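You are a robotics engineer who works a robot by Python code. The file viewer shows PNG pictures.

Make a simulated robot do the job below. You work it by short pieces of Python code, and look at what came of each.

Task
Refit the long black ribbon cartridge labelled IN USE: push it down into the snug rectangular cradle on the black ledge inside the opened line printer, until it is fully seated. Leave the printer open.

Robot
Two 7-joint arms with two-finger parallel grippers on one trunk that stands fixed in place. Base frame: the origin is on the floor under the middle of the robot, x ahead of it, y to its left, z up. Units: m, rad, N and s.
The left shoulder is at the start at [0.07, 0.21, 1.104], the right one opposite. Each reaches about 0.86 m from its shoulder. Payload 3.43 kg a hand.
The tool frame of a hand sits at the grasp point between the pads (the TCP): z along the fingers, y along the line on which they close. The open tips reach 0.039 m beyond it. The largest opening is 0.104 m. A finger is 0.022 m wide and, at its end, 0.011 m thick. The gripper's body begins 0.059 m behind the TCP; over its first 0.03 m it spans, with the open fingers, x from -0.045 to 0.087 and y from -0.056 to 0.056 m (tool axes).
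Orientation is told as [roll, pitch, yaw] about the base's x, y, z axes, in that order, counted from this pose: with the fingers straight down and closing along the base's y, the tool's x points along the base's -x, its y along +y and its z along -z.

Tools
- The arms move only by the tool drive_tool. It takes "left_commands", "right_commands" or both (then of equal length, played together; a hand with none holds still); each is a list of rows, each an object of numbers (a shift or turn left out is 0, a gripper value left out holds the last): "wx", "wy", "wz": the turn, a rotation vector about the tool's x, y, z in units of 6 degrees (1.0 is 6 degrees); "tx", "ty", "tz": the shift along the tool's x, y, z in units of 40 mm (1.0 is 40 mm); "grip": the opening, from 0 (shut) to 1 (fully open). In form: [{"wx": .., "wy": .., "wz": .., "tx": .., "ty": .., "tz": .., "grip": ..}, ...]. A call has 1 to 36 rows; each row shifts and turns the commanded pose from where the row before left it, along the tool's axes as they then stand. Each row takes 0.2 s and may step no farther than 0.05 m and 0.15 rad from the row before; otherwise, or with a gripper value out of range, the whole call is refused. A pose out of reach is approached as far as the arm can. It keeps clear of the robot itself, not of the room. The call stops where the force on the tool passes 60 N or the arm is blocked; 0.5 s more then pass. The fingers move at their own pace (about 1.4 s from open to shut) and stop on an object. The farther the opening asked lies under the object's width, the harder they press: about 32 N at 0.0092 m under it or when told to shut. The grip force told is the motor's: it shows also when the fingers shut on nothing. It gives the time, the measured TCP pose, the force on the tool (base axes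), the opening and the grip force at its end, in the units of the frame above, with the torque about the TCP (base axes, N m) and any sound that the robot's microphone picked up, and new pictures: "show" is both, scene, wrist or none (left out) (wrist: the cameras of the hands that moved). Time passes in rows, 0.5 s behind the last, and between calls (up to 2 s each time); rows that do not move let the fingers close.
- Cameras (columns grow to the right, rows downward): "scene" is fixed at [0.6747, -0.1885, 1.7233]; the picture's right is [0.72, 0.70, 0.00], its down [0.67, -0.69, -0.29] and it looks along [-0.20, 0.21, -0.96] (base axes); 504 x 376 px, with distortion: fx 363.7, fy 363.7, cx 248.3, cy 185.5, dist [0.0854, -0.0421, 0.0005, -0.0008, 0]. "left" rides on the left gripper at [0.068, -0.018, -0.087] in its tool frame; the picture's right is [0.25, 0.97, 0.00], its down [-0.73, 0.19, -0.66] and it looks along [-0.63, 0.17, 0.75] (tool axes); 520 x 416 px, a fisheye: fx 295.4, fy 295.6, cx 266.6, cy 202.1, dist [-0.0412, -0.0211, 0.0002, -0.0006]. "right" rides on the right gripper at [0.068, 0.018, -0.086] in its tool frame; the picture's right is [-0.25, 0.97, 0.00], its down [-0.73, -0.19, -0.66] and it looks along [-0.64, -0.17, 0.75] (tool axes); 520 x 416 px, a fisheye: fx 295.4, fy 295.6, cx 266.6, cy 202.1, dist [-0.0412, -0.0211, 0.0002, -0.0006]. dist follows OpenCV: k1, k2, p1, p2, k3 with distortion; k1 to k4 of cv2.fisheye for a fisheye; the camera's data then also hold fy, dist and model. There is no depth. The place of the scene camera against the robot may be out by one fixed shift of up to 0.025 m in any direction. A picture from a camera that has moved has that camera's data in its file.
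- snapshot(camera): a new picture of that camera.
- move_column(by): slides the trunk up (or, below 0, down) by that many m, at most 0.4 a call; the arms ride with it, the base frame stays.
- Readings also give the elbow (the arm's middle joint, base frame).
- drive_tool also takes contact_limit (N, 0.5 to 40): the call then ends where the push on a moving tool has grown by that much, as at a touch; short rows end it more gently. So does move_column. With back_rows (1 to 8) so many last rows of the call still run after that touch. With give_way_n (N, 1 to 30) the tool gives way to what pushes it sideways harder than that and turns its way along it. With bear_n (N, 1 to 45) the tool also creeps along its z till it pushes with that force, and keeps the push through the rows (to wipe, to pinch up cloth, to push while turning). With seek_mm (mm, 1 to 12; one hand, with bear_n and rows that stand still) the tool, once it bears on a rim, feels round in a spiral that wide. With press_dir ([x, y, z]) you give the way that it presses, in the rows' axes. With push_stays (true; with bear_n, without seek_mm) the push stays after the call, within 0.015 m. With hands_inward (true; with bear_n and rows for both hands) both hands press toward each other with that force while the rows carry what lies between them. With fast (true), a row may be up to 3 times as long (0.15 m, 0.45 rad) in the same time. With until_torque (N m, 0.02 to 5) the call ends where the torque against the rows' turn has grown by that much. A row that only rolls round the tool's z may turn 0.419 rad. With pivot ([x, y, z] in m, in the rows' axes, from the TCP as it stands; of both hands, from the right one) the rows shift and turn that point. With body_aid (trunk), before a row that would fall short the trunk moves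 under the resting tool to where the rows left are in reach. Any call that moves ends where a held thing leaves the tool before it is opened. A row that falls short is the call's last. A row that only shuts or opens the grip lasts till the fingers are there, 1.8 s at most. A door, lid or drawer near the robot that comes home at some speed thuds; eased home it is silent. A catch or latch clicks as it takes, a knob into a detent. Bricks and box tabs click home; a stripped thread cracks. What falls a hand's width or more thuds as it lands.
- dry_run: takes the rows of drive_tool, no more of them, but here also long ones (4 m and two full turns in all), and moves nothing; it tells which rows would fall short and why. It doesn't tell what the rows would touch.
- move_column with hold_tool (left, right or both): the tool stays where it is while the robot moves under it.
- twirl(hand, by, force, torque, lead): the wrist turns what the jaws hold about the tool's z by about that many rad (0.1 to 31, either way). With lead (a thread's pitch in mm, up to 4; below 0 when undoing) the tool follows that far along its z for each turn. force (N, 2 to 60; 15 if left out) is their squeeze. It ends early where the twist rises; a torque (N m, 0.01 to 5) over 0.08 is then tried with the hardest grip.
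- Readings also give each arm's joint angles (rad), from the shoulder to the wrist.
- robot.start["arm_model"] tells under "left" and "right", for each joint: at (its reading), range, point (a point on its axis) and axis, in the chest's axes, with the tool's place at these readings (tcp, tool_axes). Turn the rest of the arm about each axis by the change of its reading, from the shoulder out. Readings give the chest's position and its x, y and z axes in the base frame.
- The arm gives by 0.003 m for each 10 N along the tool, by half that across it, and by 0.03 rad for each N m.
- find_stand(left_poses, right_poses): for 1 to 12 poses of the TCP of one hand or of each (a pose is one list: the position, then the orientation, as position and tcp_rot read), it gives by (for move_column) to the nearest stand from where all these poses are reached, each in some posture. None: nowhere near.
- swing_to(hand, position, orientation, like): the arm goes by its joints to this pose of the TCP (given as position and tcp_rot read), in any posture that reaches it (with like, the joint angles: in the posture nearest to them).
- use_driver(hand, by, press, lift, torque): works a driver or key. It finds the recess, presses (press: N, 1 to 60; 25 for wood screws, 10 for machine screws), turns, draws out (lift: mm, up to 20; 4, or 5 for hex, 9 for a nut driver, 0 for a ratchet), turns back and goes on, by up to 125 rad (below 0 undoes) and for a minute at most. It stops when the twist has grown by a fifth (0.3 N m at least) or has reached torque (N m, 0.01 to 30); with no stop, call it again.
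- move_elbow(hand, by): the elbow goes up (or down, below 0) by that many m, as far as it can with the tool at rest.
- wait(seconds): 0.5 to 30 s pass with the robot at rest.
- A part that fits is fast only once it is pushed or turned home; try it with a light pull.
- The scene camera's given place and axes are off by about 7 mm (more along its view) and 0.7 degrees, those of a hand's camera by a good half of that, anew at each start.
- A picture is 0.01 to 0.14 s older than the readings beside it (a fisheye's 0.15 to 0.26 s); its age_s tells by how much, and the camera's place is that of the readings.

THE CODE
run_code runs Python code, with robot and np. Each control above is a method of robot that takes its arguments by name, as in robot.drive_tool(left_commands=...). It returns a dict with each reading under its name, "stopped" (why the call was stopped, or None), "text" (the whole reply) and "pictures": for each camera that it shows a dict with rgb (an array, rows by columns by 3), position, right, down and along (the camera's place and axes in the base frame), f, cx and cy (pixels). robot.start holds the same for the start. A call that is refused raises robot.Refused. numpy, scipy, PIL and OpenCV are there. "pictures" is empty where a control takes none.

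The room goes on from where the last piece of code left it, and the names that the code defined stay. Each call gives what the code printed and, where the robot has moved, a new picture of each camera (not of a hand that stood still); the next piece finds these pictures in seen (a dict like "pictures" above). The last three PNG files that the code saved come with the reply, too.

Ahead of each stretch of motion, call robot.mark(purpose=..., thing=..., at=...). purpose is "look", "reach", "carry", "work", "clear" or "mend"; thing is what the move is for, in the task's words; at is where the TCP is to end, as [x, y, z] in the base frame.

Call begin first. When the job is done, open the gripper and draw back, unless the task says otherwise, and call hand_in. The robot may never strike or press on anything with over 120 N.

Request:
begin()

```text
The code runs in /workdir/runs/start0.
time: 0.0
left_position: [0.5352, 0.3062, 0.9831]
left_tcp_rot: [0.0, -0.001, -0.002]
left_contact_force: [0.4, 0.4, -0.3]
left_torque: [-0.02, 0.04, 0.0]
left_grip_width: 0.104
left_finger_force: 0.0
left_joint angles: [2.178, 0.663, -2.101, 1.532, -1.461, 0.469, 2.339]
left_elbow: [0.3215, 0.4066, 1.2608]
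right_position: [0.3898, -0.4241, 1.043]
right_tcp_rot: [0.0, 0.002, 0.001]
right_contact_force: [-0.4, 0.2, 0.2]
right_torque: [0.0, -0.01, 0.0]
right_grip_width: 0.104
right_finger_force: 0.1
right_joint angles: [-0.19, 2.346, 0.22, 1.941, -1.203, 0.679, 2.239]
right_elbow: [0.147, -0.4568, 1.3467]
trunk travel left (down, up): [-0.598, 0.342]
chest position: [0.0031, -0.0009, 1.1042]
chest axes: [[1.0, 0.0004, -0.0035], [-0.0004, 1.0, 0.0004], [0.0035, -0.0004, 1.0]]
at 0 s; pictures: scene, right, left
```

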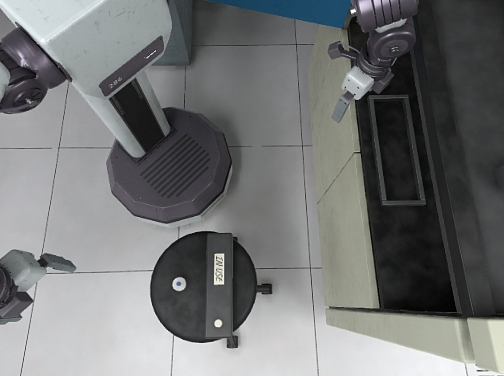

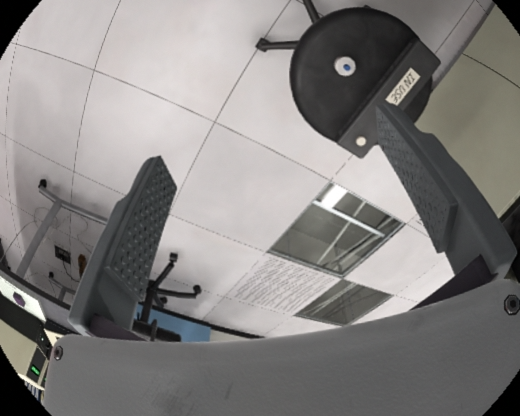

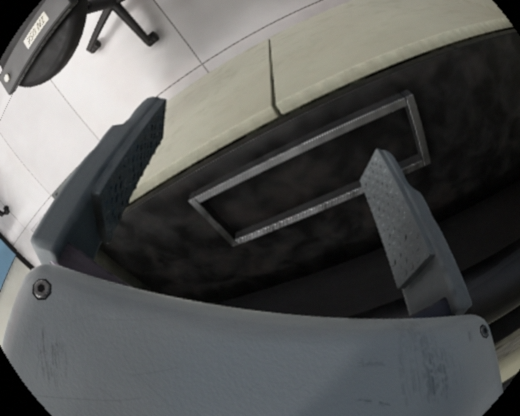

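```python
import cv2, json
from PIL import Image
S=robot.start
for k,v in S.items():
    if k not in('pictures','text'): print(k, v)
for k,p in S['pictures'].items():
    print(k,{a:(b if a!='rgb' else b.shape) for a,b in p.items()})
    im=Image.fromarray(np.array(p['rgb']).astype(np.uint8))
    im.resize((im.width*3,im.height*3),Image.BICUBIC).save(f's_{k}.png')
```

```text
stopped None
time 0.0
left_position [0.5352, 0.3062, 0.9831]
left_tcp_rot [0.0, -0.001, -0.002]
left_contact_force [0.4, 0.4, -0.3]
left_torque [-0.02, 0.04, 0.0]
left_grip_width 0.104
left_finger_force 0.0
left_joint angles [2.178, 0.663, -2.101, 1.532, -1.461, 0.469, 2.339]
left_elbow [0.3215, 0.4066, 1.2608]
right_position [0.3898, -0.4241, 1.043]
right_tcp_rot [0.0, 0.002, 0.001]
right_contact_force [-0.4, 0.2, 0.2]
right_torque [0.0, -0.01, 0.0]
right_grip_width 0.104
right_finger_force 0.1
right_joint angles [-0.19, 2.346, 0.22, 1.941, -1.203, 0.679, 2.239]
right_elbow [0.147, -0.4568, 1.3467]
trunk travel left (down, up) [-0.598, 0.342]
chest position [0.0031, -0.0009, 1.1042]
chest axes [[1.0, 0.0004, -0.0035], [-0.0004, 1.0, 0.0004], [0.0035, -0.0004, 1.0]]
arm_model {'left': {'at': [2.17817, 0.66357, -2.1019, 1.5317, -1.46171, 0.46914, 2.33857], 'range': [[-1.15192, 2.96706], [-0.40143, 2.56563], [-2.56563, 2.56563], [0.03491, 2.51327], [-1.46608, 1.46608], [-2.00713, 2.00713], [-3.00197, 3.00197]], 'point': [[0.0662, 0.1393, 0.0004], [0.0662, 0.21, 0.0004], [0.1349, 0.2756, 0.0485], [0.3173, 0.4082, 0.1574], [0.5034, 0.2816, 0.1506], [0.5276, 0.3062, 0.0832], [0.5279, 0.3062, 0.0282]], 'axis': [[0.0, -1.0, 0.0004], [-0.5736, 0.0004, 0.8192], [-0.6454, -0.6161, -0.4516], [0.239, 0.3987, -0.8854], [-0.6165, -0.6422, -0.4556], [-0.7197, 0.6943, -0.0047], [-0.0061, 0.0004, 1.0]], 'slides': [False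, False, False, False, False, False, False], 'tcp': [0.5288, 0.3061, -0.1163], 'tool_axes': [[-1.0, -0.0003, -0.0061], [-0.0003, 1.0, -0.0004], [0.0061, -0.0004, -1.0]]}, 'right': {'at': [-0.19042, 2.34607, 0.22061, 1.94081, -1.20288, 0.67946, 2.23943], 'range': [[-1.15192, 2.96706], [-0.40143, 2.56563], [-2.56563, 2.56563], [0.03491, 2.51327], [-1.46608, 1.46608], [-2.00713, 2.00713], [-3.00197, 3.00197]], 'point': [[0.0662, -0.1384, 0.0005], [0.0662, -0.209, 0.0006], [0.08, -0.2851, 0.0739], [0.1423, -0.4579, 0.2441], [0.3518, -0.3869, 0.2019], [0.3816, -0.4243, 0.1432], [0.382, -0.4243, 0.0882]], 'axis': [[0.0, -1.0, 0.0004], [-0.9826, 0.0001, 0.1858], [0.13, -0.7139, 0.6881], [-0.0855, 0.6833, 0.7251], [0.4785, -0.6102, 0.6315], [0.7847, 0.6199, 0.0044], [0.0059, -0.0005, -1.0]], 'slides': [False, False, False, False, False, False, False], 'tcp': [0.3828, -0.4244, -0.0563], 'tool_axes': [[-1.0, 0.0, -0.0059], [0.0, 1.0, -0.0005], [0.0059, -0.0005, -1.0]]}}
scene {'position': array([ 0.6747, -0.1885,  1.7233]), 'right': array([0.7175, 0.6965, 0.    ]), 'down': array([ 0.6659, -0.686 , -0.2933]), 'along': array([-0.2043,  0.2105, -0.956 ]), 'f': 363.7, 'cx': 248.3, 'cy': 185.5, 'fy': 363.7, 'dist': array([ 0.0854, -0.0421,  0.0005, -0.0008,  0.    ]), 'model': 'radial', 'age_s': 0.029, 'rgb': (376, 504, 3)}
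right {'position': array([ 0.3221, -0.407 ,  1.131 ]), 'right': array([ 2.532e-01,  9.674e-01, -2.000e-04]), 'down': array([ 0.7297, -0.1908,  0.6566]), 'along': array([ 0.6352, -0.1665, -0.7541]), 'f': 295.4, 'cx': 266.6, 'cy': 202.1, 'fy': 295.6, 'dist': array([-0.0412, -0.0211,  0.0002, -0.0006]), 'model': 'fisheye', 'age_s': 0.238, 'rgb': (416, 520, 3)}
left {'position': array([0.4666, 0.2875, 1.0696]), 'right': array([-2.526e-01,  9.676e-01,  5.000e-04]), 'down': array([0.7306, 0.1903, 0.6558]), 'along': array([ 0.6344,  0.166 , -0.7549]), 'f': 295.4, 'cx': 266.6, 'cy': 202.1, 'fy': 295.6, 'dist': array([-0.0412, -0.0211,  0.0002, -0.0006]), 'model': 'fisheye', 'age_s': 0.217, 'rgb': (416, 520, 3)}
at 0 s; pictures: s_scene.png, s_right.png, s_left.png
```

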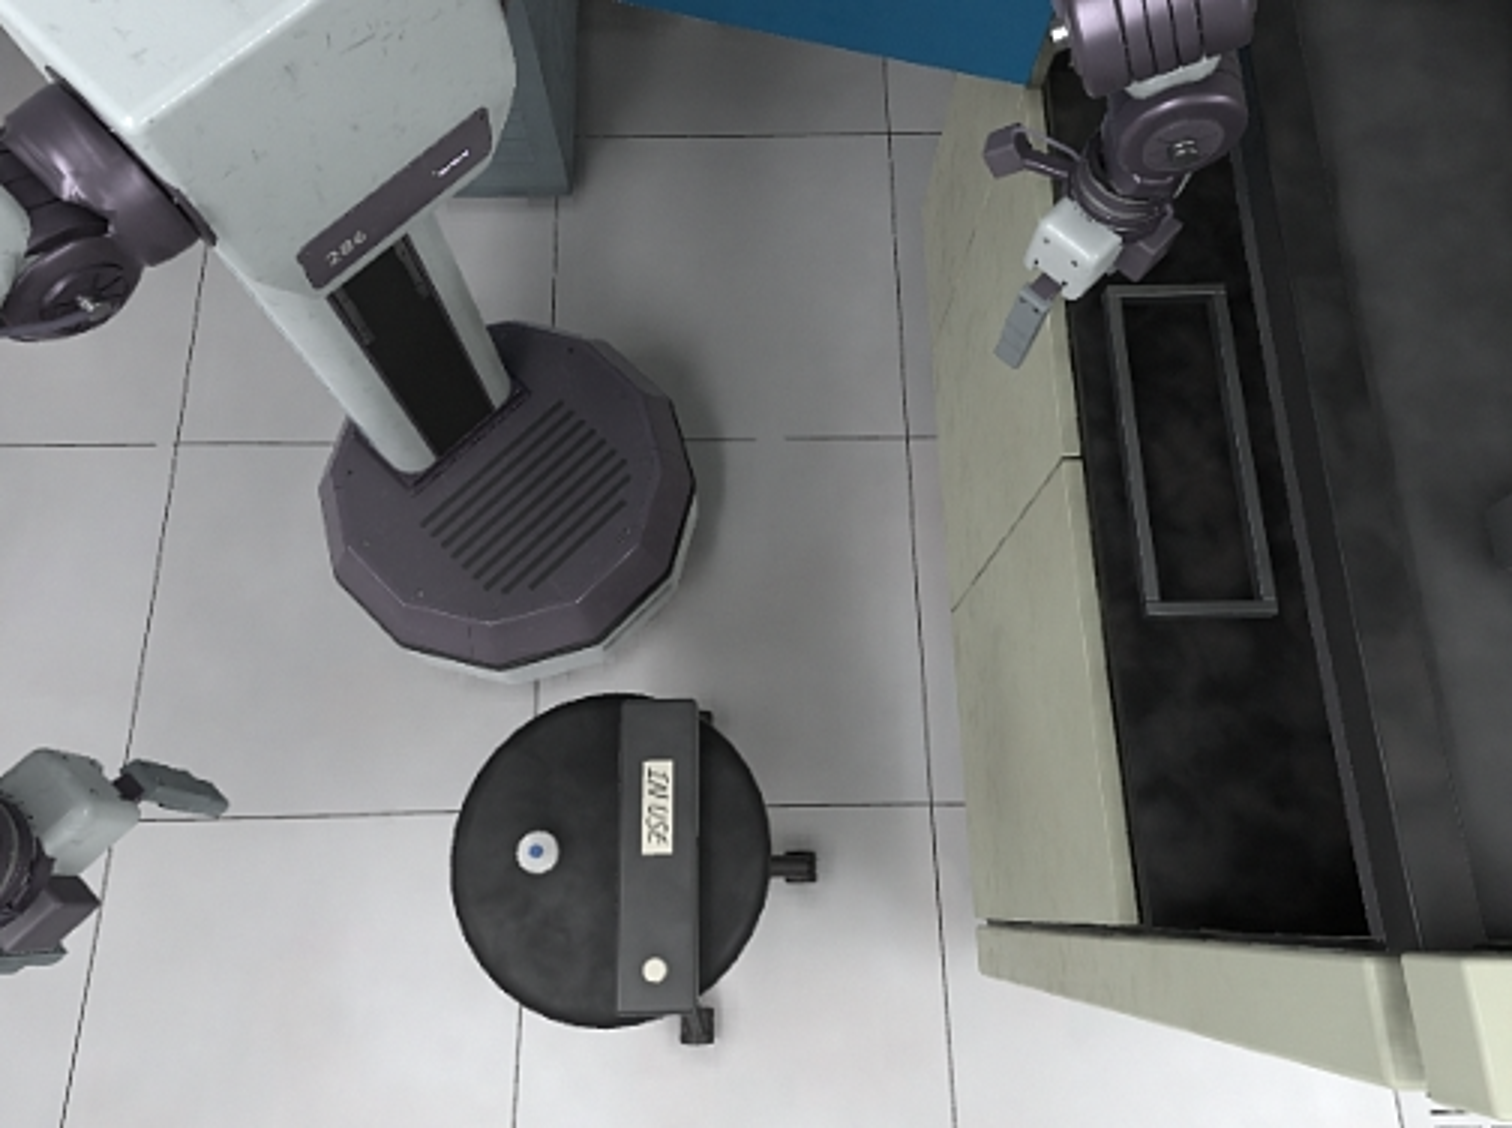

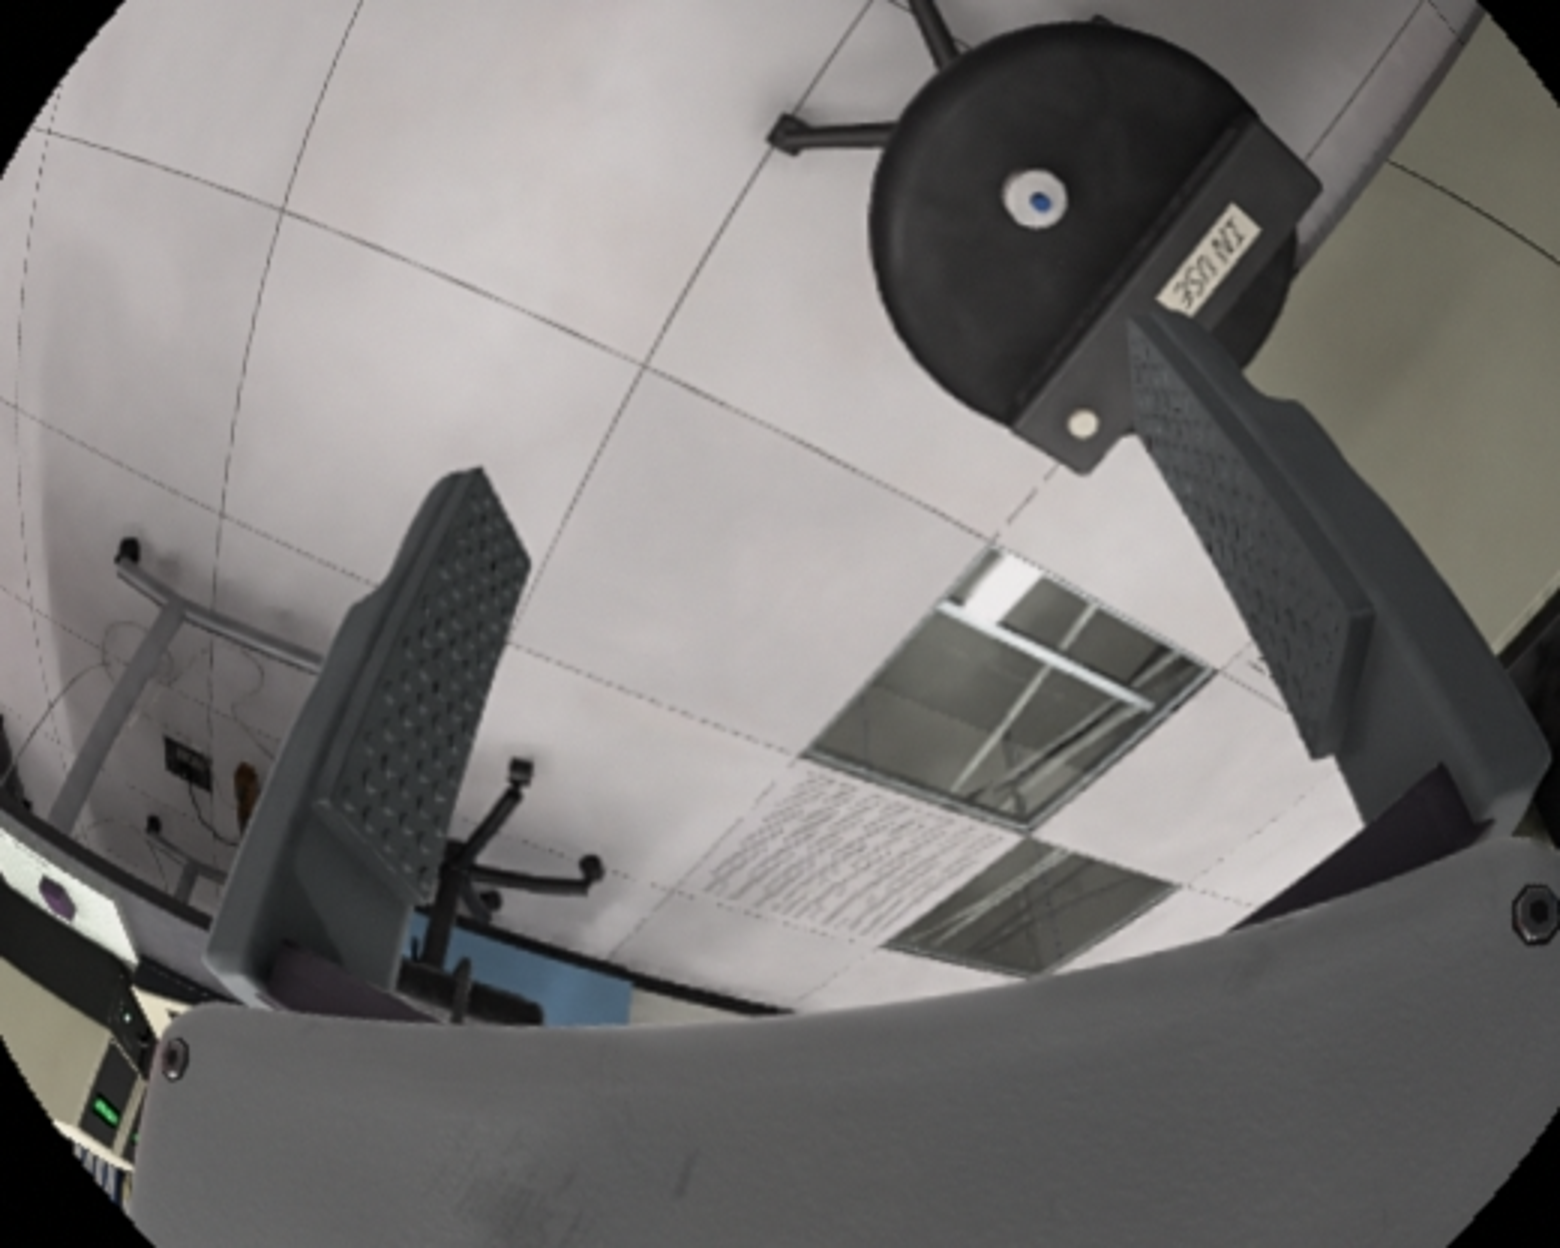

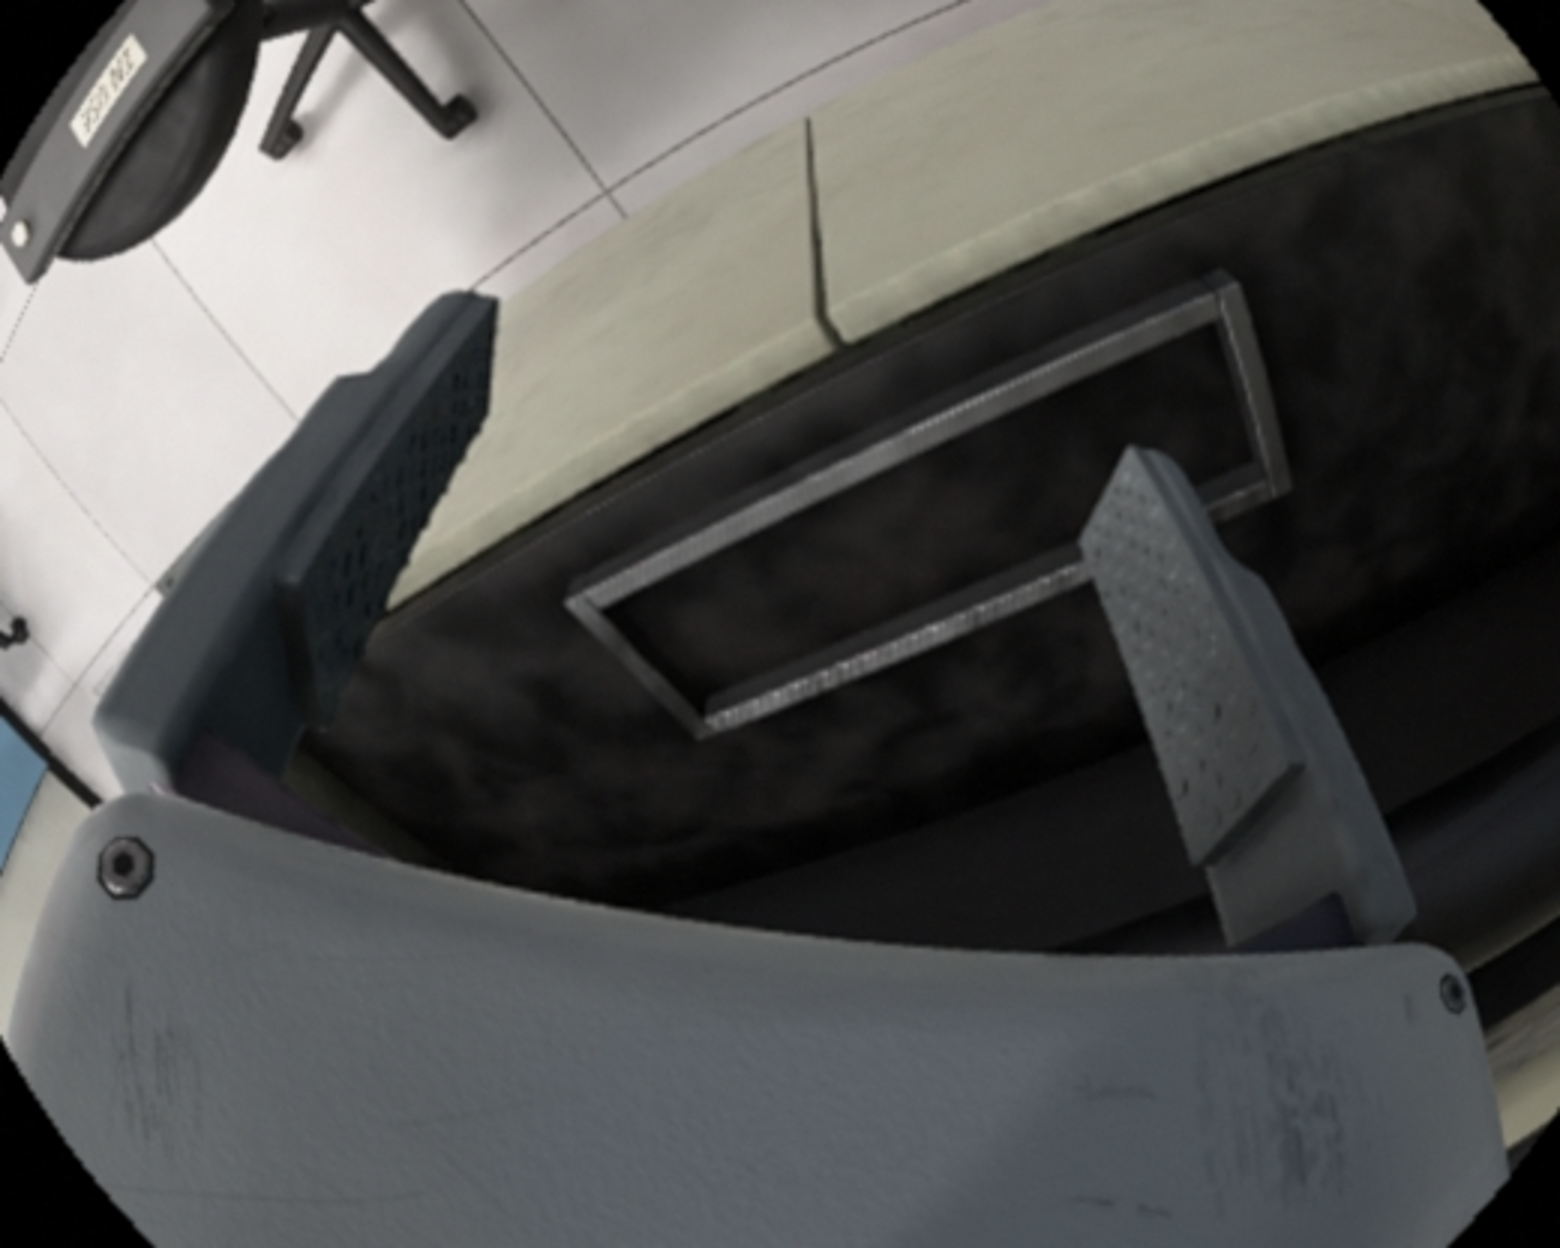

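```python
from scipy.spatial.transform import Rotation as Rot
from scipy.optimize import least_squares
np.set_printoptions(precision=4,suppress=True,linewidth=160)
def K(p): return np.array([[p['f'],0,p['cx']],[0,p['fy'],p['cy']],[0,0,1.]])
def Rc(p): 
    M=np.array([p['right'],p['down'],p['along']],float).T
    u,s,vt=np.linalg.svd(M); return u@vt
def ray(p,uv):
    pts=np.array(uv,float).reshape(-1,1,2)
    if p['model']=='fisheye': n=cv2.fisheye.undistortPoints(pts,K(p),np.array(p['dist'],float))
    else: n=cv2.undistortPoints(pts,K(p),np.array(p['dist'],float))
    n=n.reshape(-1,2); d=np.c_[n,np.ones(len(n))]@Rc(p).T
    d/=np.linalg.norm(d,axis=1)[:,None]
    return d if len(d)>1 else d[0]
def proj(p,X):
    X=np.array(X,float).reshape(-1,3); c=(X-np.array(p['position']))@Rc(p)
    if p['model']=='fisheye':
        r=np.hypot(c[:,0],c[:,1]); th=np.arctan2(r,c[:,2]); k=p['dist']
        td=th*(1+k[0]*th**2+k[1]*th**4+k[2]*th**6+k[3]*th**8)
        s=td/np.maximum(r,1e-9)
        uv=np.c_[p['f']*c[:,0]*s+p['cx'],p['fy']*c[:,1]*s+p['cy']]
    else:
        uv=cv2.projectPoints(c,np.zeros(3),np.zeros(3),K(p),np.array(p['dist'],float))[0].reshape(-1,2)
    return uv
def onz(p,uv,z):
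    d=np.atleast_2d(ray(p,uv)); o=np.array(p['position']); t=(z-o[2])/d[:,2]
    return (o+d*t[:,None]).squeeze()
def tri(obs):
    A=np.zeros((3,3));b=np.zeros(3)
    for p,uv in obs:
        d=ray(p,uv);M=np.eye(3)-np.outer(d,d);A+=M;b+=M@np.array(p['position'])
    X=np.linalg.solve(A,b)
    return X,[round(float(np.linalg.norm(np.cross(X-np.array(p['position']),ray(p,uv)))),4) for p,uv in obs]
def crop(p,box,s,name,gamma=1.0,pts=None,grid=True):
    a=np.array(p['rgb']).astype(float)[box[1]:box[3],box[0]:box[2]]
    a=(255*(a/255)**gamma).clip(0,255).astype(np.uint8)
    a=cv2.resize(a,None,fx=s,fy=s,interpolation=cv2.INTER_CUBIC)
    if grid:
        for x in range((box[0]+9)//10*10,box[2],10):
            X=int((x-box[0]+.5)*s); cv2.line(a,(X,0),(X,8),(255,255,0),1); 
            if s>=4 or x%20==0: cv2.putText(a,str(x),(X-12,20),0,0.4,(255,255,0),1)
        for y in range((box[1]+9)//10*10,box[3],10):
            Y=int((y-box[1]+.5)*s); cv2.line(a,(0,Y),(8,Y),(255,255,0),1); cv2.putText(a,str(y),(10,Y+4),0,0.4,(255,255,0),1)
    if pts is not None:
        for q in pts:
            cv2.circle(a,(int(round((q[0]-box[0]+.5)*s-.5)),int(round((q[1]-box[1]+.5)*s-.5))),1,(255,0,0),-1)
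    Image.fromarray(a).save(name)
P0=S['pictures']; sc,rt,lf=P0['scene'],P0['right'],P0['left']
t3=lambda x,y:((x+.5)/3-.5,(y+.5)/3-.5)
print('knob',tri([(sc,t3(654,970)),(rt,t3(1083,423)),(lf,t3(20,236))]))
print('label a',tri([(sc,t3(643,760)),(rt,t3(1234,204)),(lf,t3(130,35))]))
print('label b',tri([(sc,t3(673,760)),(rt,t3(1261,231)),(lf,t3(147,58))]))
print('label c',tri([(sc,t3(642,854)),(rt,t3(1156,294)),(lf,t3(71,123))]))
print('blue',tri([(sc,t3(536,851)),(rt,t3(1040,202))]))
print('corner',tri([(sc,t3(696,701)),(rt,t3(1323,186))]))
print('corner',tri([(sc,t3(695,1013)),(rt,t3(1085,477)),(lf,t3(30,284))]))
for a,b in [((1107,288),(1237,285)),((1226,287),(1290,490)),((1148,614),(567,603)),((1277,613),(700,739))]:
    print('cradle',tri([(sc,t3(*a)),(lf,t3(*b))]))
crop(sc,(350,80,450,220),8,'a.png',0.6)
crop(sc,(140,220,280,360),8,'b.png',0.6)
crop(lf,(170,70,450,260),5,'c.png',0.6)
```

```text
knob (array([ 0.6562, -0.292 ,  0.5919]), [0.0069, 0.0058, 0.0039])
label a (array([ 0.5049, -0.1619,  0.5885]), [0.0068, 0.0051, 0.0047])
label b (array([ 0.5269, -0.1404,  0.5865]), [0.0067, 0.0052, 0.005])
label c (array([ 0.5683, -0.2268,  0.5846]), [0.0077, 0.0058, 0.005])
blue (array([ 0.4924, -0.2994,  0.5886]), [0.0052, 0.0052])
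corner (array([ 0.5003, -0.084 ,  0.5889]), [0.005, 0.005])
corner (array([ 0.7092, -0.2923,  0.5811]), [0.0078, 0.0068, 0.0071])
cradle (array([0.5251, 0.5015, 0.7208]), [0.0029, 0.0029])
cradle (array([0.6107, 0.5792, 0.7305]), [0.0045, 0.0045])
cradle (array([0.7674, 0.2454, 0.743 ]), [0.0004, 0.0004])
cradle (array([0.8494, 0.3275, 0.7437]), [0.0014, 0.0014])
at 0 s; pictures: a.png, b.png, c.png
```

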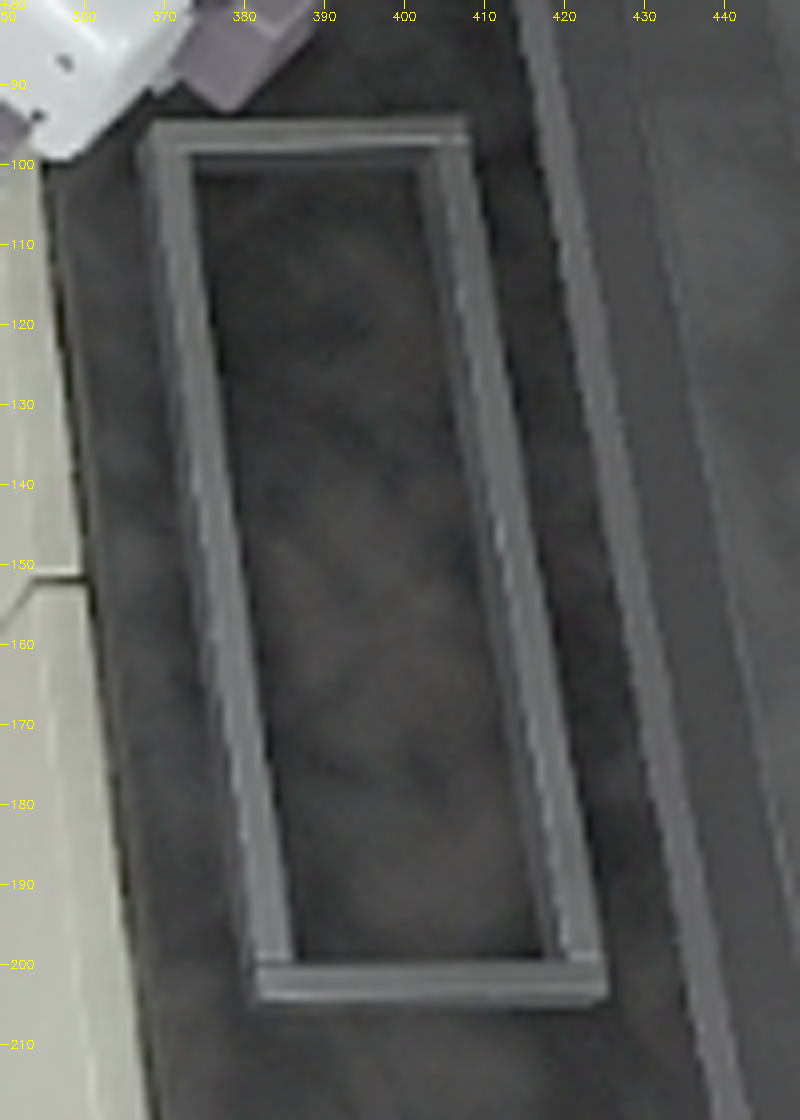

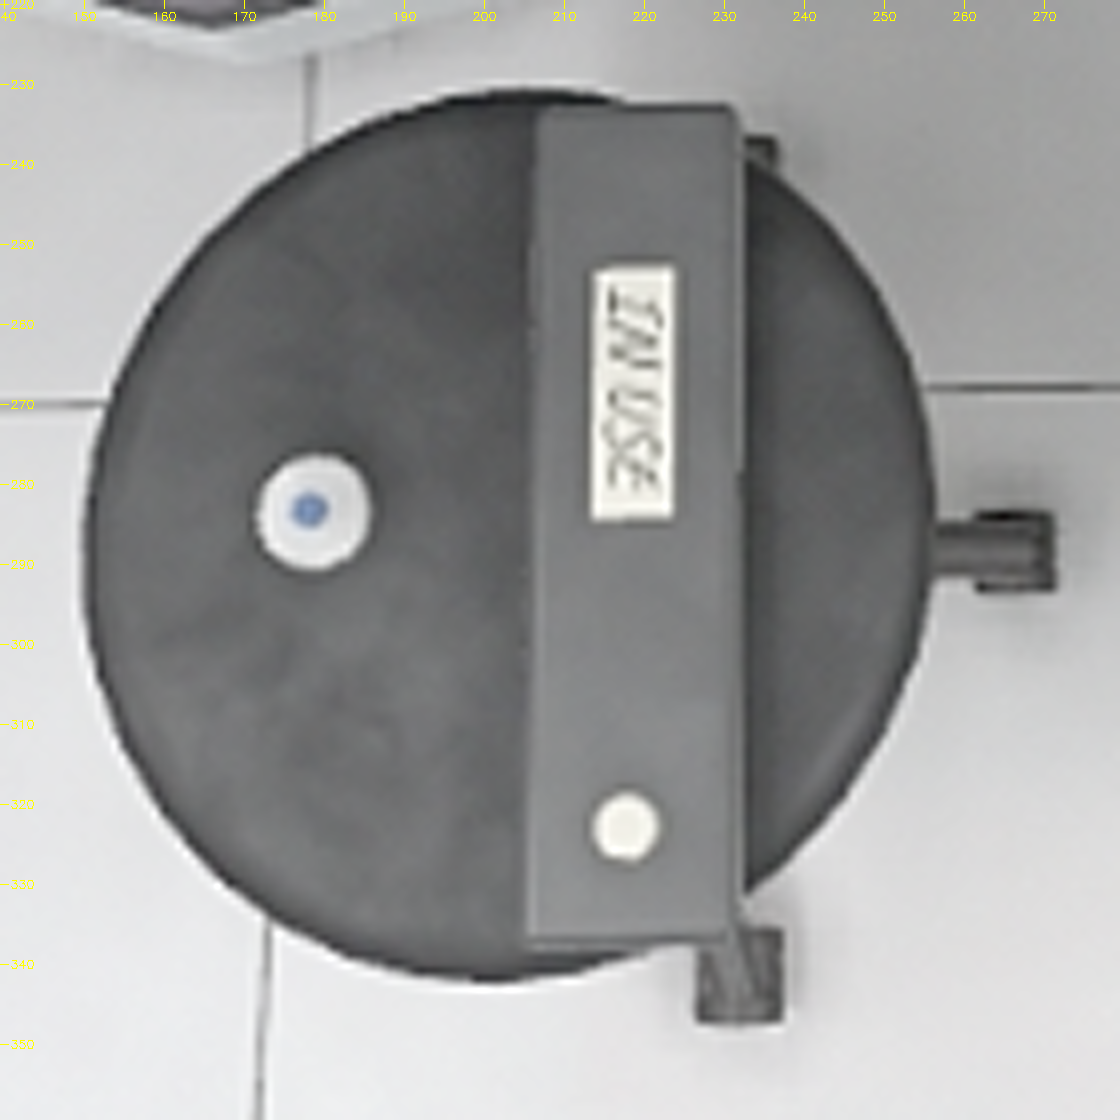

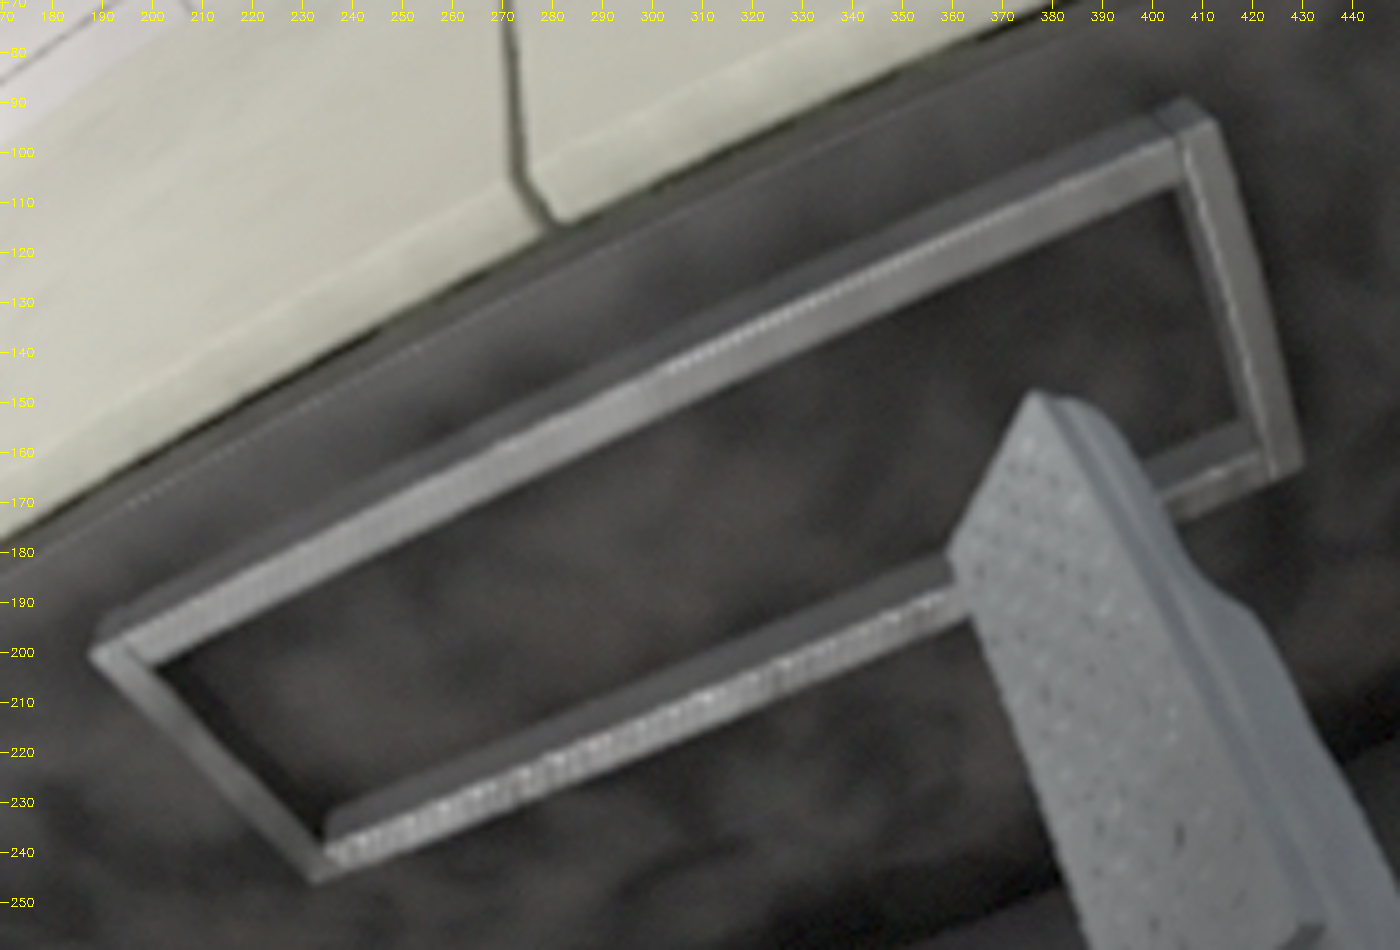

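```python
def snapavg(cam,n=8):
    acc=[]
    for i in range(n):
        r=robot.snapshot(camera=cam); p=r['pictures'][cam]; acc.append(np.array(p['rgb']).astype(float))
    p=dict(p); p['rgb']=np.mean(acc,0); p['sd']=np.std(acc,0).mean(); 
    return p,r
sc0,r=snapavg('scene'); print(r['text'],sc0['sd'])
lf0,r=snapavg('left'); print(r['text'],lf0['sd'],lf0['position'],lf0['along'])
rt0,r=snapavg('right'); print(r['text'],rt0['sd'])
crop(lf0,(370,80,440,185),12,'a.png',0.6)
crop(lf0,(180,175,270,255),12,'b.png',0.6)
crop(rt0,(320,25,450,170),8,'c.png',0.5)
y=np.radians(-46)
print(robot.find_stand(left_poses=[[0.575,-0.215,0.585,0,0,y],[0.575,-0.215,0.85,0,0,y],[0.69,0.41,0.85,0,0,y],[0.69,0.41,0.75,0,0,y]])['text'])
```

```text
taken 0.7441361101980508
taken 4.4656544676105066 [0.4666 0.2875 1.0696] [ 0.6344  0.166  -0.7549]
taken 3.3507576635539182
by: None
at 0 s; pictures: scene, a.png, b.png, c.png
```

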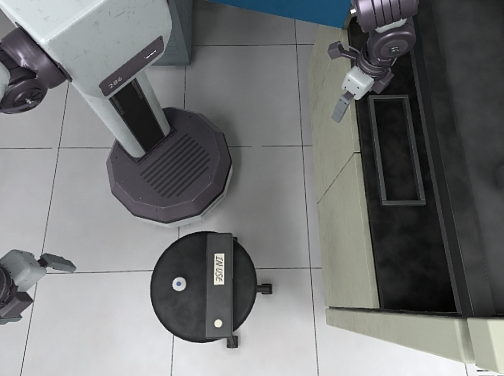

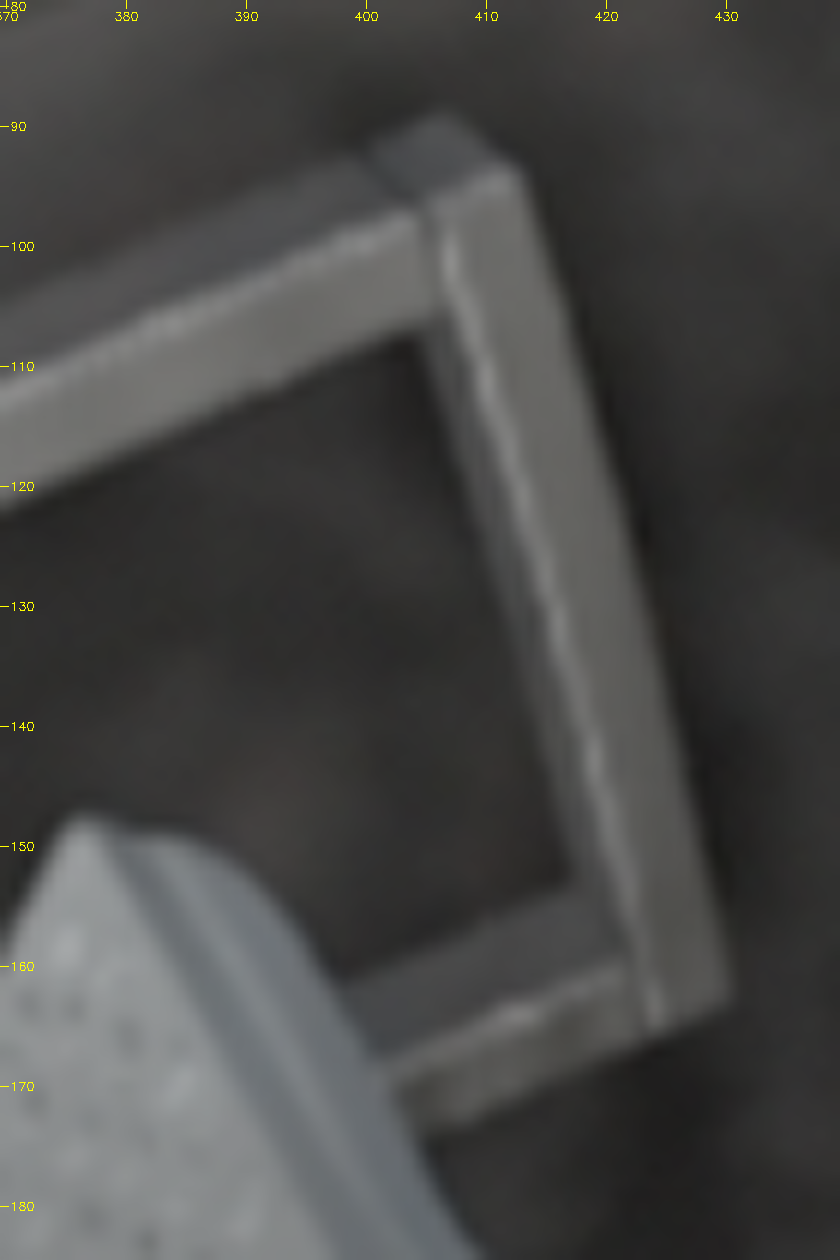

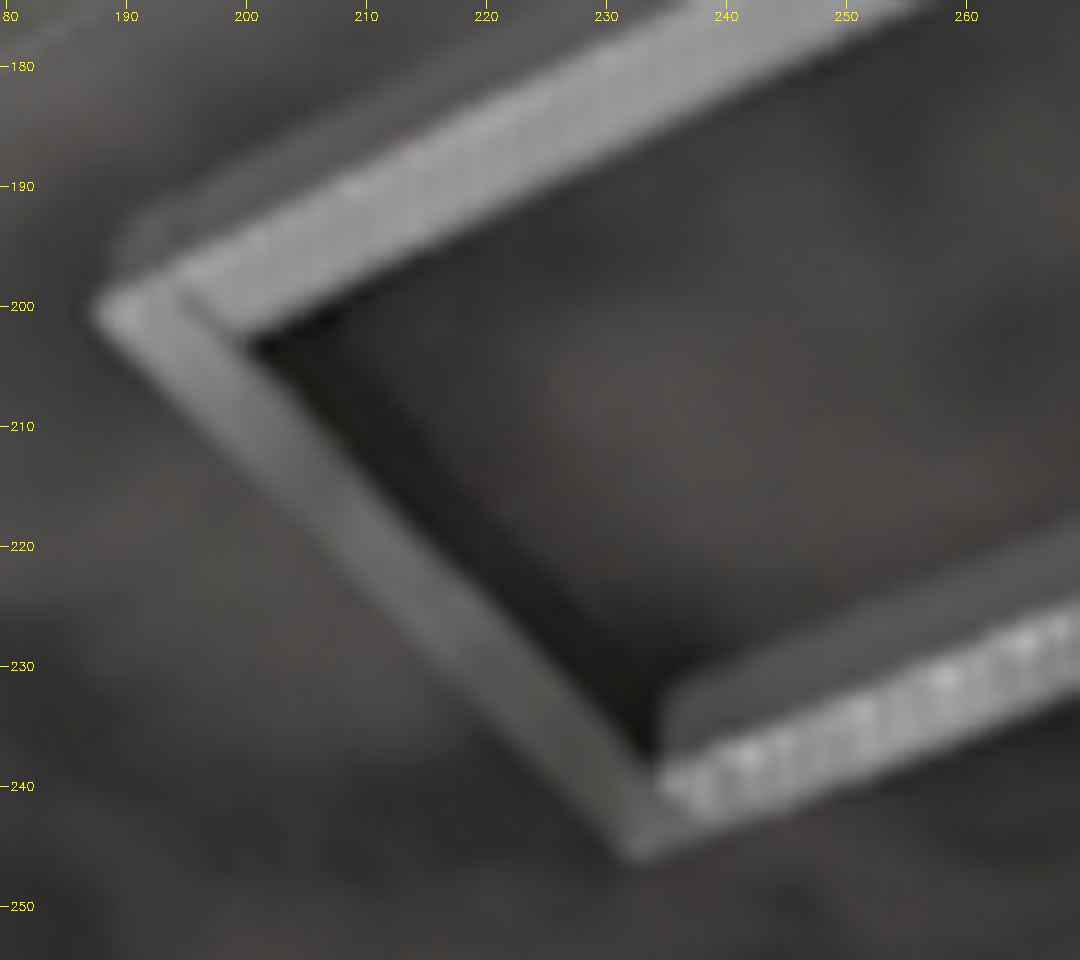

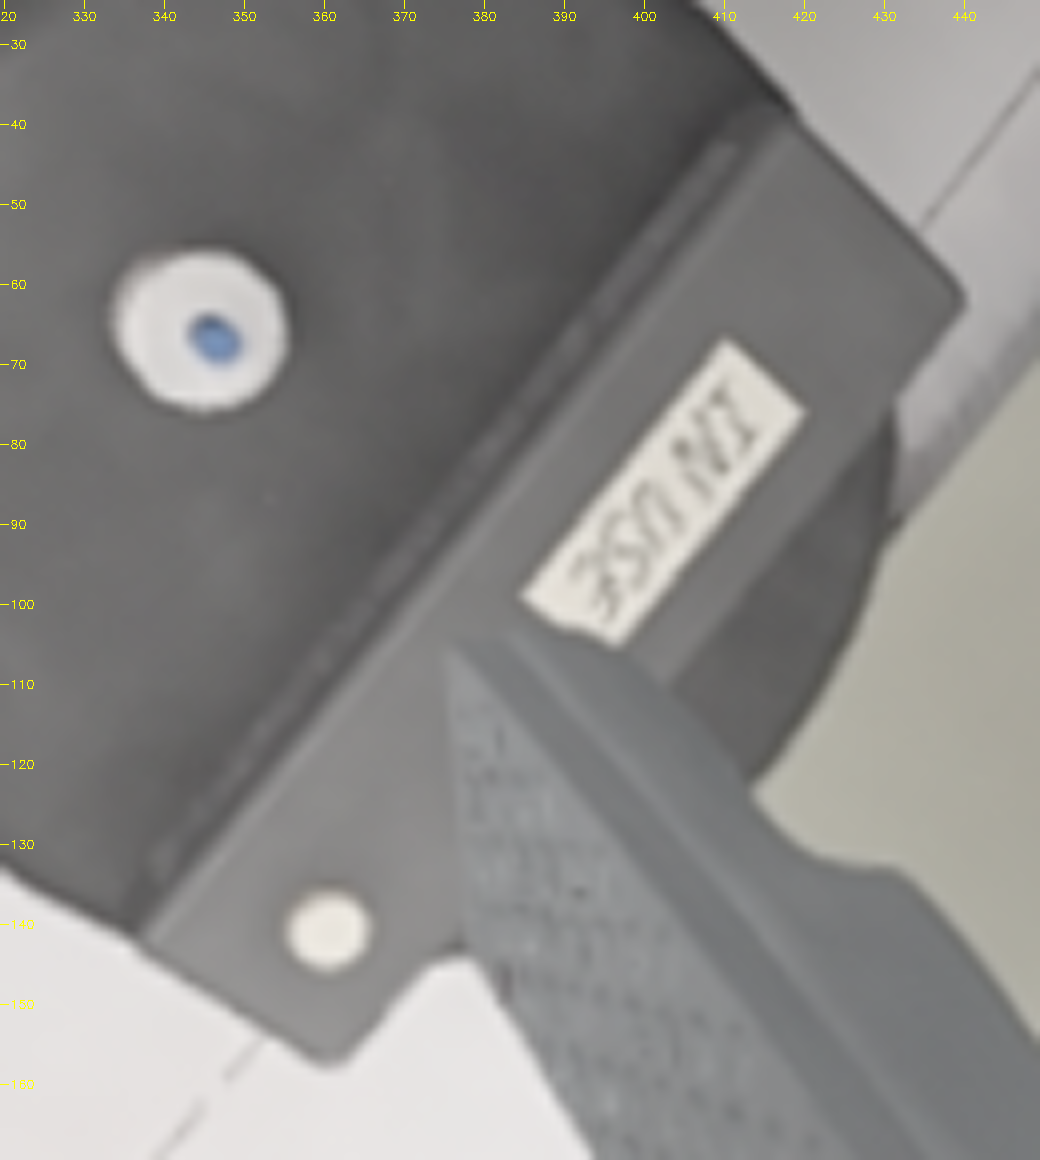

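```python
y=np.radians(-46)
for hand in('left','right'):
  for yy in (y,y+np.pi):
    for P in ([0.575,-0.215,0.585],[0.575,-0.215,0.70],[0.575,-0.215,0.85],[0.69,0.41,0.85],[0.69,0.41,0.76]):
        r=robot.find_stand(**{hand+'_poses':[P+[0,0,float(yy)]]})
        print(hand,round(np.degrees(yy)),P,r['text'])
```

```text
left -46 [0.575, -0.215, 0.585] by: None
left -46 [0.575, -0.215, 0.7] by: None
left -46 [0.575, -0.215, 0.85] by: None
left -46 [0.69, 0.41, 0.85] by: None
left -46 [0.69, 0.41, 0.76] by: None
left 134 [0.575, -0.215, 0.585] by: None
left 134 [0.575, -0.215, 0.7] by: None
left 134 [0.575, -0.215, 0.85] by: None
left 134 [0.69, 0.41, 0.85] by: None
left 134 [0.69, 0.41, 0.76] by: None
right -46 [0.575, -0.215, 0.585] by: -0.2
right -46 [0.575, -0.215, 0.7] by: -0.1
right -46 [0.575, -0.215, 0.85] by: 0.0
right -46 [0.69, 0.41, 0.85] by: None
right -46 [0.69, 0.41, 0.76] by: None
right 134 [0.575, -0.215, 0.585] by: -0.2
right 134 [0.575, -0.215, 0.7] by: -0.1
right 134 [0.575, -0.215, 0.85] by: 0.0
right 134 [0.69, 0.41, 0.85] by: None
right 134 [0.69, 0.41, 0.76] by: None
at 0 s; pictures: scene
```

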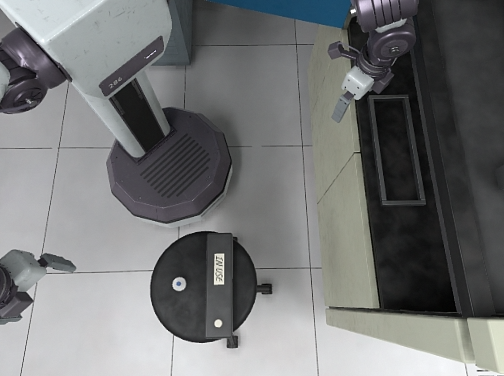

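```python
AM=S['arm_model']
def fk(hand,q,allpts=False):
    m=AM[hand]; R=np.eye(3); t=np.zeros(3); pts=[]
    for i in range(7):
        a=np.array(m['axis'][i]); a=a/np.linalg.norm(a); p=np.array(m['point'][i])
        pts.append(R@p+t)
        Ri=Rot.from_rotvec(a*(q[i]-m['at'][i])).as_matrix()
        t=t+R@(p-Ri@p); R=R@Ri
    T=R@np.array(m['tcp'])+t; A=R@np.array(m['tool_axes']).T
    return (T,A,np.array(pts)) if allpts else (T,A)
q=np.array(AM['left']['at'])
for e in [0.035,0.1,0.2,0.3,0.4,0.5,0.6,0.7,0.8,1.0,1.53]:
    q2=q.copy(); q2[3]=e; T,A,pts=fk('left',q2,True); print(e,np.linalg.norm(pts[5]-pts[1]))
R0=np.diag([-1.,1,-1])
def rpy2R(r): return Rot.from_euler('xyz',r).as_matrix()@R0
def R2rpy(R): return Rot.from_matrix(R@R0.T).as_euler('xyz')
print(rpy2R([0,-0.3,y]))
for lean in (10,15,20,25,30,40):
    for P in ([0.575,-0.215,0.585],[0.69,0.41,0.76],[0.68,0.40,0.78]):
        r=robot.find_stand(left_poses=[P+[0,-float(np.radians(lean)),float(y)]])
        print(lean,P,r['text'])
```

```text
0.035 0.592244673137978
0.1 0.5935880699549303
0.2 0.594502796324441
0.3 0.5940190533223382
0.4 0.5921382642691605
0.5 0.5888659697036406
0.6 0.5842118350761678
0.7 0.578189665295184
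0.8 0.5708174280667968
1.0 0.5521156627706698
1.53 0.4788254711528912
[[-0.6636  0.7193  0.2053]
 [ 0.6872  0.6947 -0.2126]
 [-0.2955  0.     -0.9553]]
10 [0.575, -0.215, 0.585] by: None
10 [0.69, 0.41, 0.76] by: None
10 [0.68, 0.4, 0.78] by: None
15 [0.575, -0.215, 0.585] by: None
15 [0.69, 0.41, 0.76] by: None
15 [0.68, 0.4, 0.78] by: -0.1
20 [0.575, -0.215, 0.585] by: -0.3
20 [0.69, 0.41, 0.76] by: None
20 [0.68, 0.4, 0.78] by: -0.1
25 [0.575, -0.215, 0.585] by: -0.3
25 [0.69, 0.41, 0.76] by: -0.1
25 [0.68, 0.4, 0.78] by: -0.1
30 [0.575, -0.215, 0.585] by: -0.3
30 [0.69, 0.41, 0.76] by: -0.1
30 [0.68, 0.4, 0.78] by: -0.1
40 [0.575, -0.215, 0.585] by: -0.3
40 [0.69, 0.41, 0.76] by: -0.2
40 [0.68, 0.4, 0.78] by: -0.1
at 0 s; pictures: scene
```

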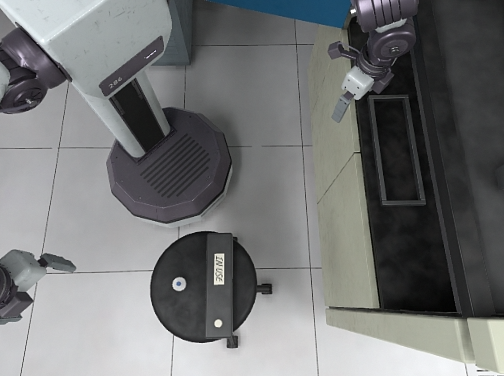

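```python
for nm,p,L in (('sc',sc0,[(889,133),(178,441),(906,436),(123,820),(931,803)]),('rt',rt0,[(283,210),(645,365),(995,540),(222,515),(48,130),(803,755),(1027,832),(1217,672),(1425,0)]),('lf',lf0,[(608,192),(0,385)])):
    for uv in L: print(nm,uv,onz(p,t3(*uv),0))
def toolpts(pos,rpy,L): return np.array(pos)+np.array(L)@rpy2R(rpy).T
tips=[[sx*0.011,sy*0.052,0.039] for sx in(-1,1) for sy in (-1,1)]
crop(sc0,(315,30,415,130),10,'a.png',0.8,pts=proj(sc0,toolpts(S['left_position'],S['left_tcp_rot'],tips)))
crop(sc0,(0,235,100,335),10,'b.png',0.8,pts=proj(sc0,toolpts(S['right_position'],S['right_tcp_rot'],tips)))
crop(lf0,(0,0,110,110),10,'c.png',0.6)
```

```text
sc (889, 133) [-0.0757  0.9651  0.    ]
sc (178, 441) [-0.5168 -0.3239  0.    ]
sc (906, 436) [0.3514 0.5368 0.    ]
sc (123, 820) [-0.0773 -0.7557  0.    ]
sc (931, 803) [0.7853 0.106  0.    ]
rt (283, 210) [ 0.3446 -1.1906  0.    ]
rt (645, 365) [ 0.7801 -0.7547  0.    ]
rt (995, 540) [ 1.2146 -0.3161  0.    ]
rt (222, 515) [ 0.784  -1.6371  0.    ]
rt (48, 130) [-0.0987 -1.6292  0.    ]
rt (803, 755) [ 1.6551 -0.7516  0.    ]
rt (1027, 832) [ 2.075  -0.3241  0.    ]
rt (1217, 672) [1.65   0.1029 0.    ]
rt (1425, 0) [0.3586 0.5357 0.    ]
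lf (608, 192) [0.7722 0.1232 0.    ]
lf (0, 385) [ 1.2039 -1.1336  0.    ]
at 0 s; pictures: a.png, b.png, c.png
```

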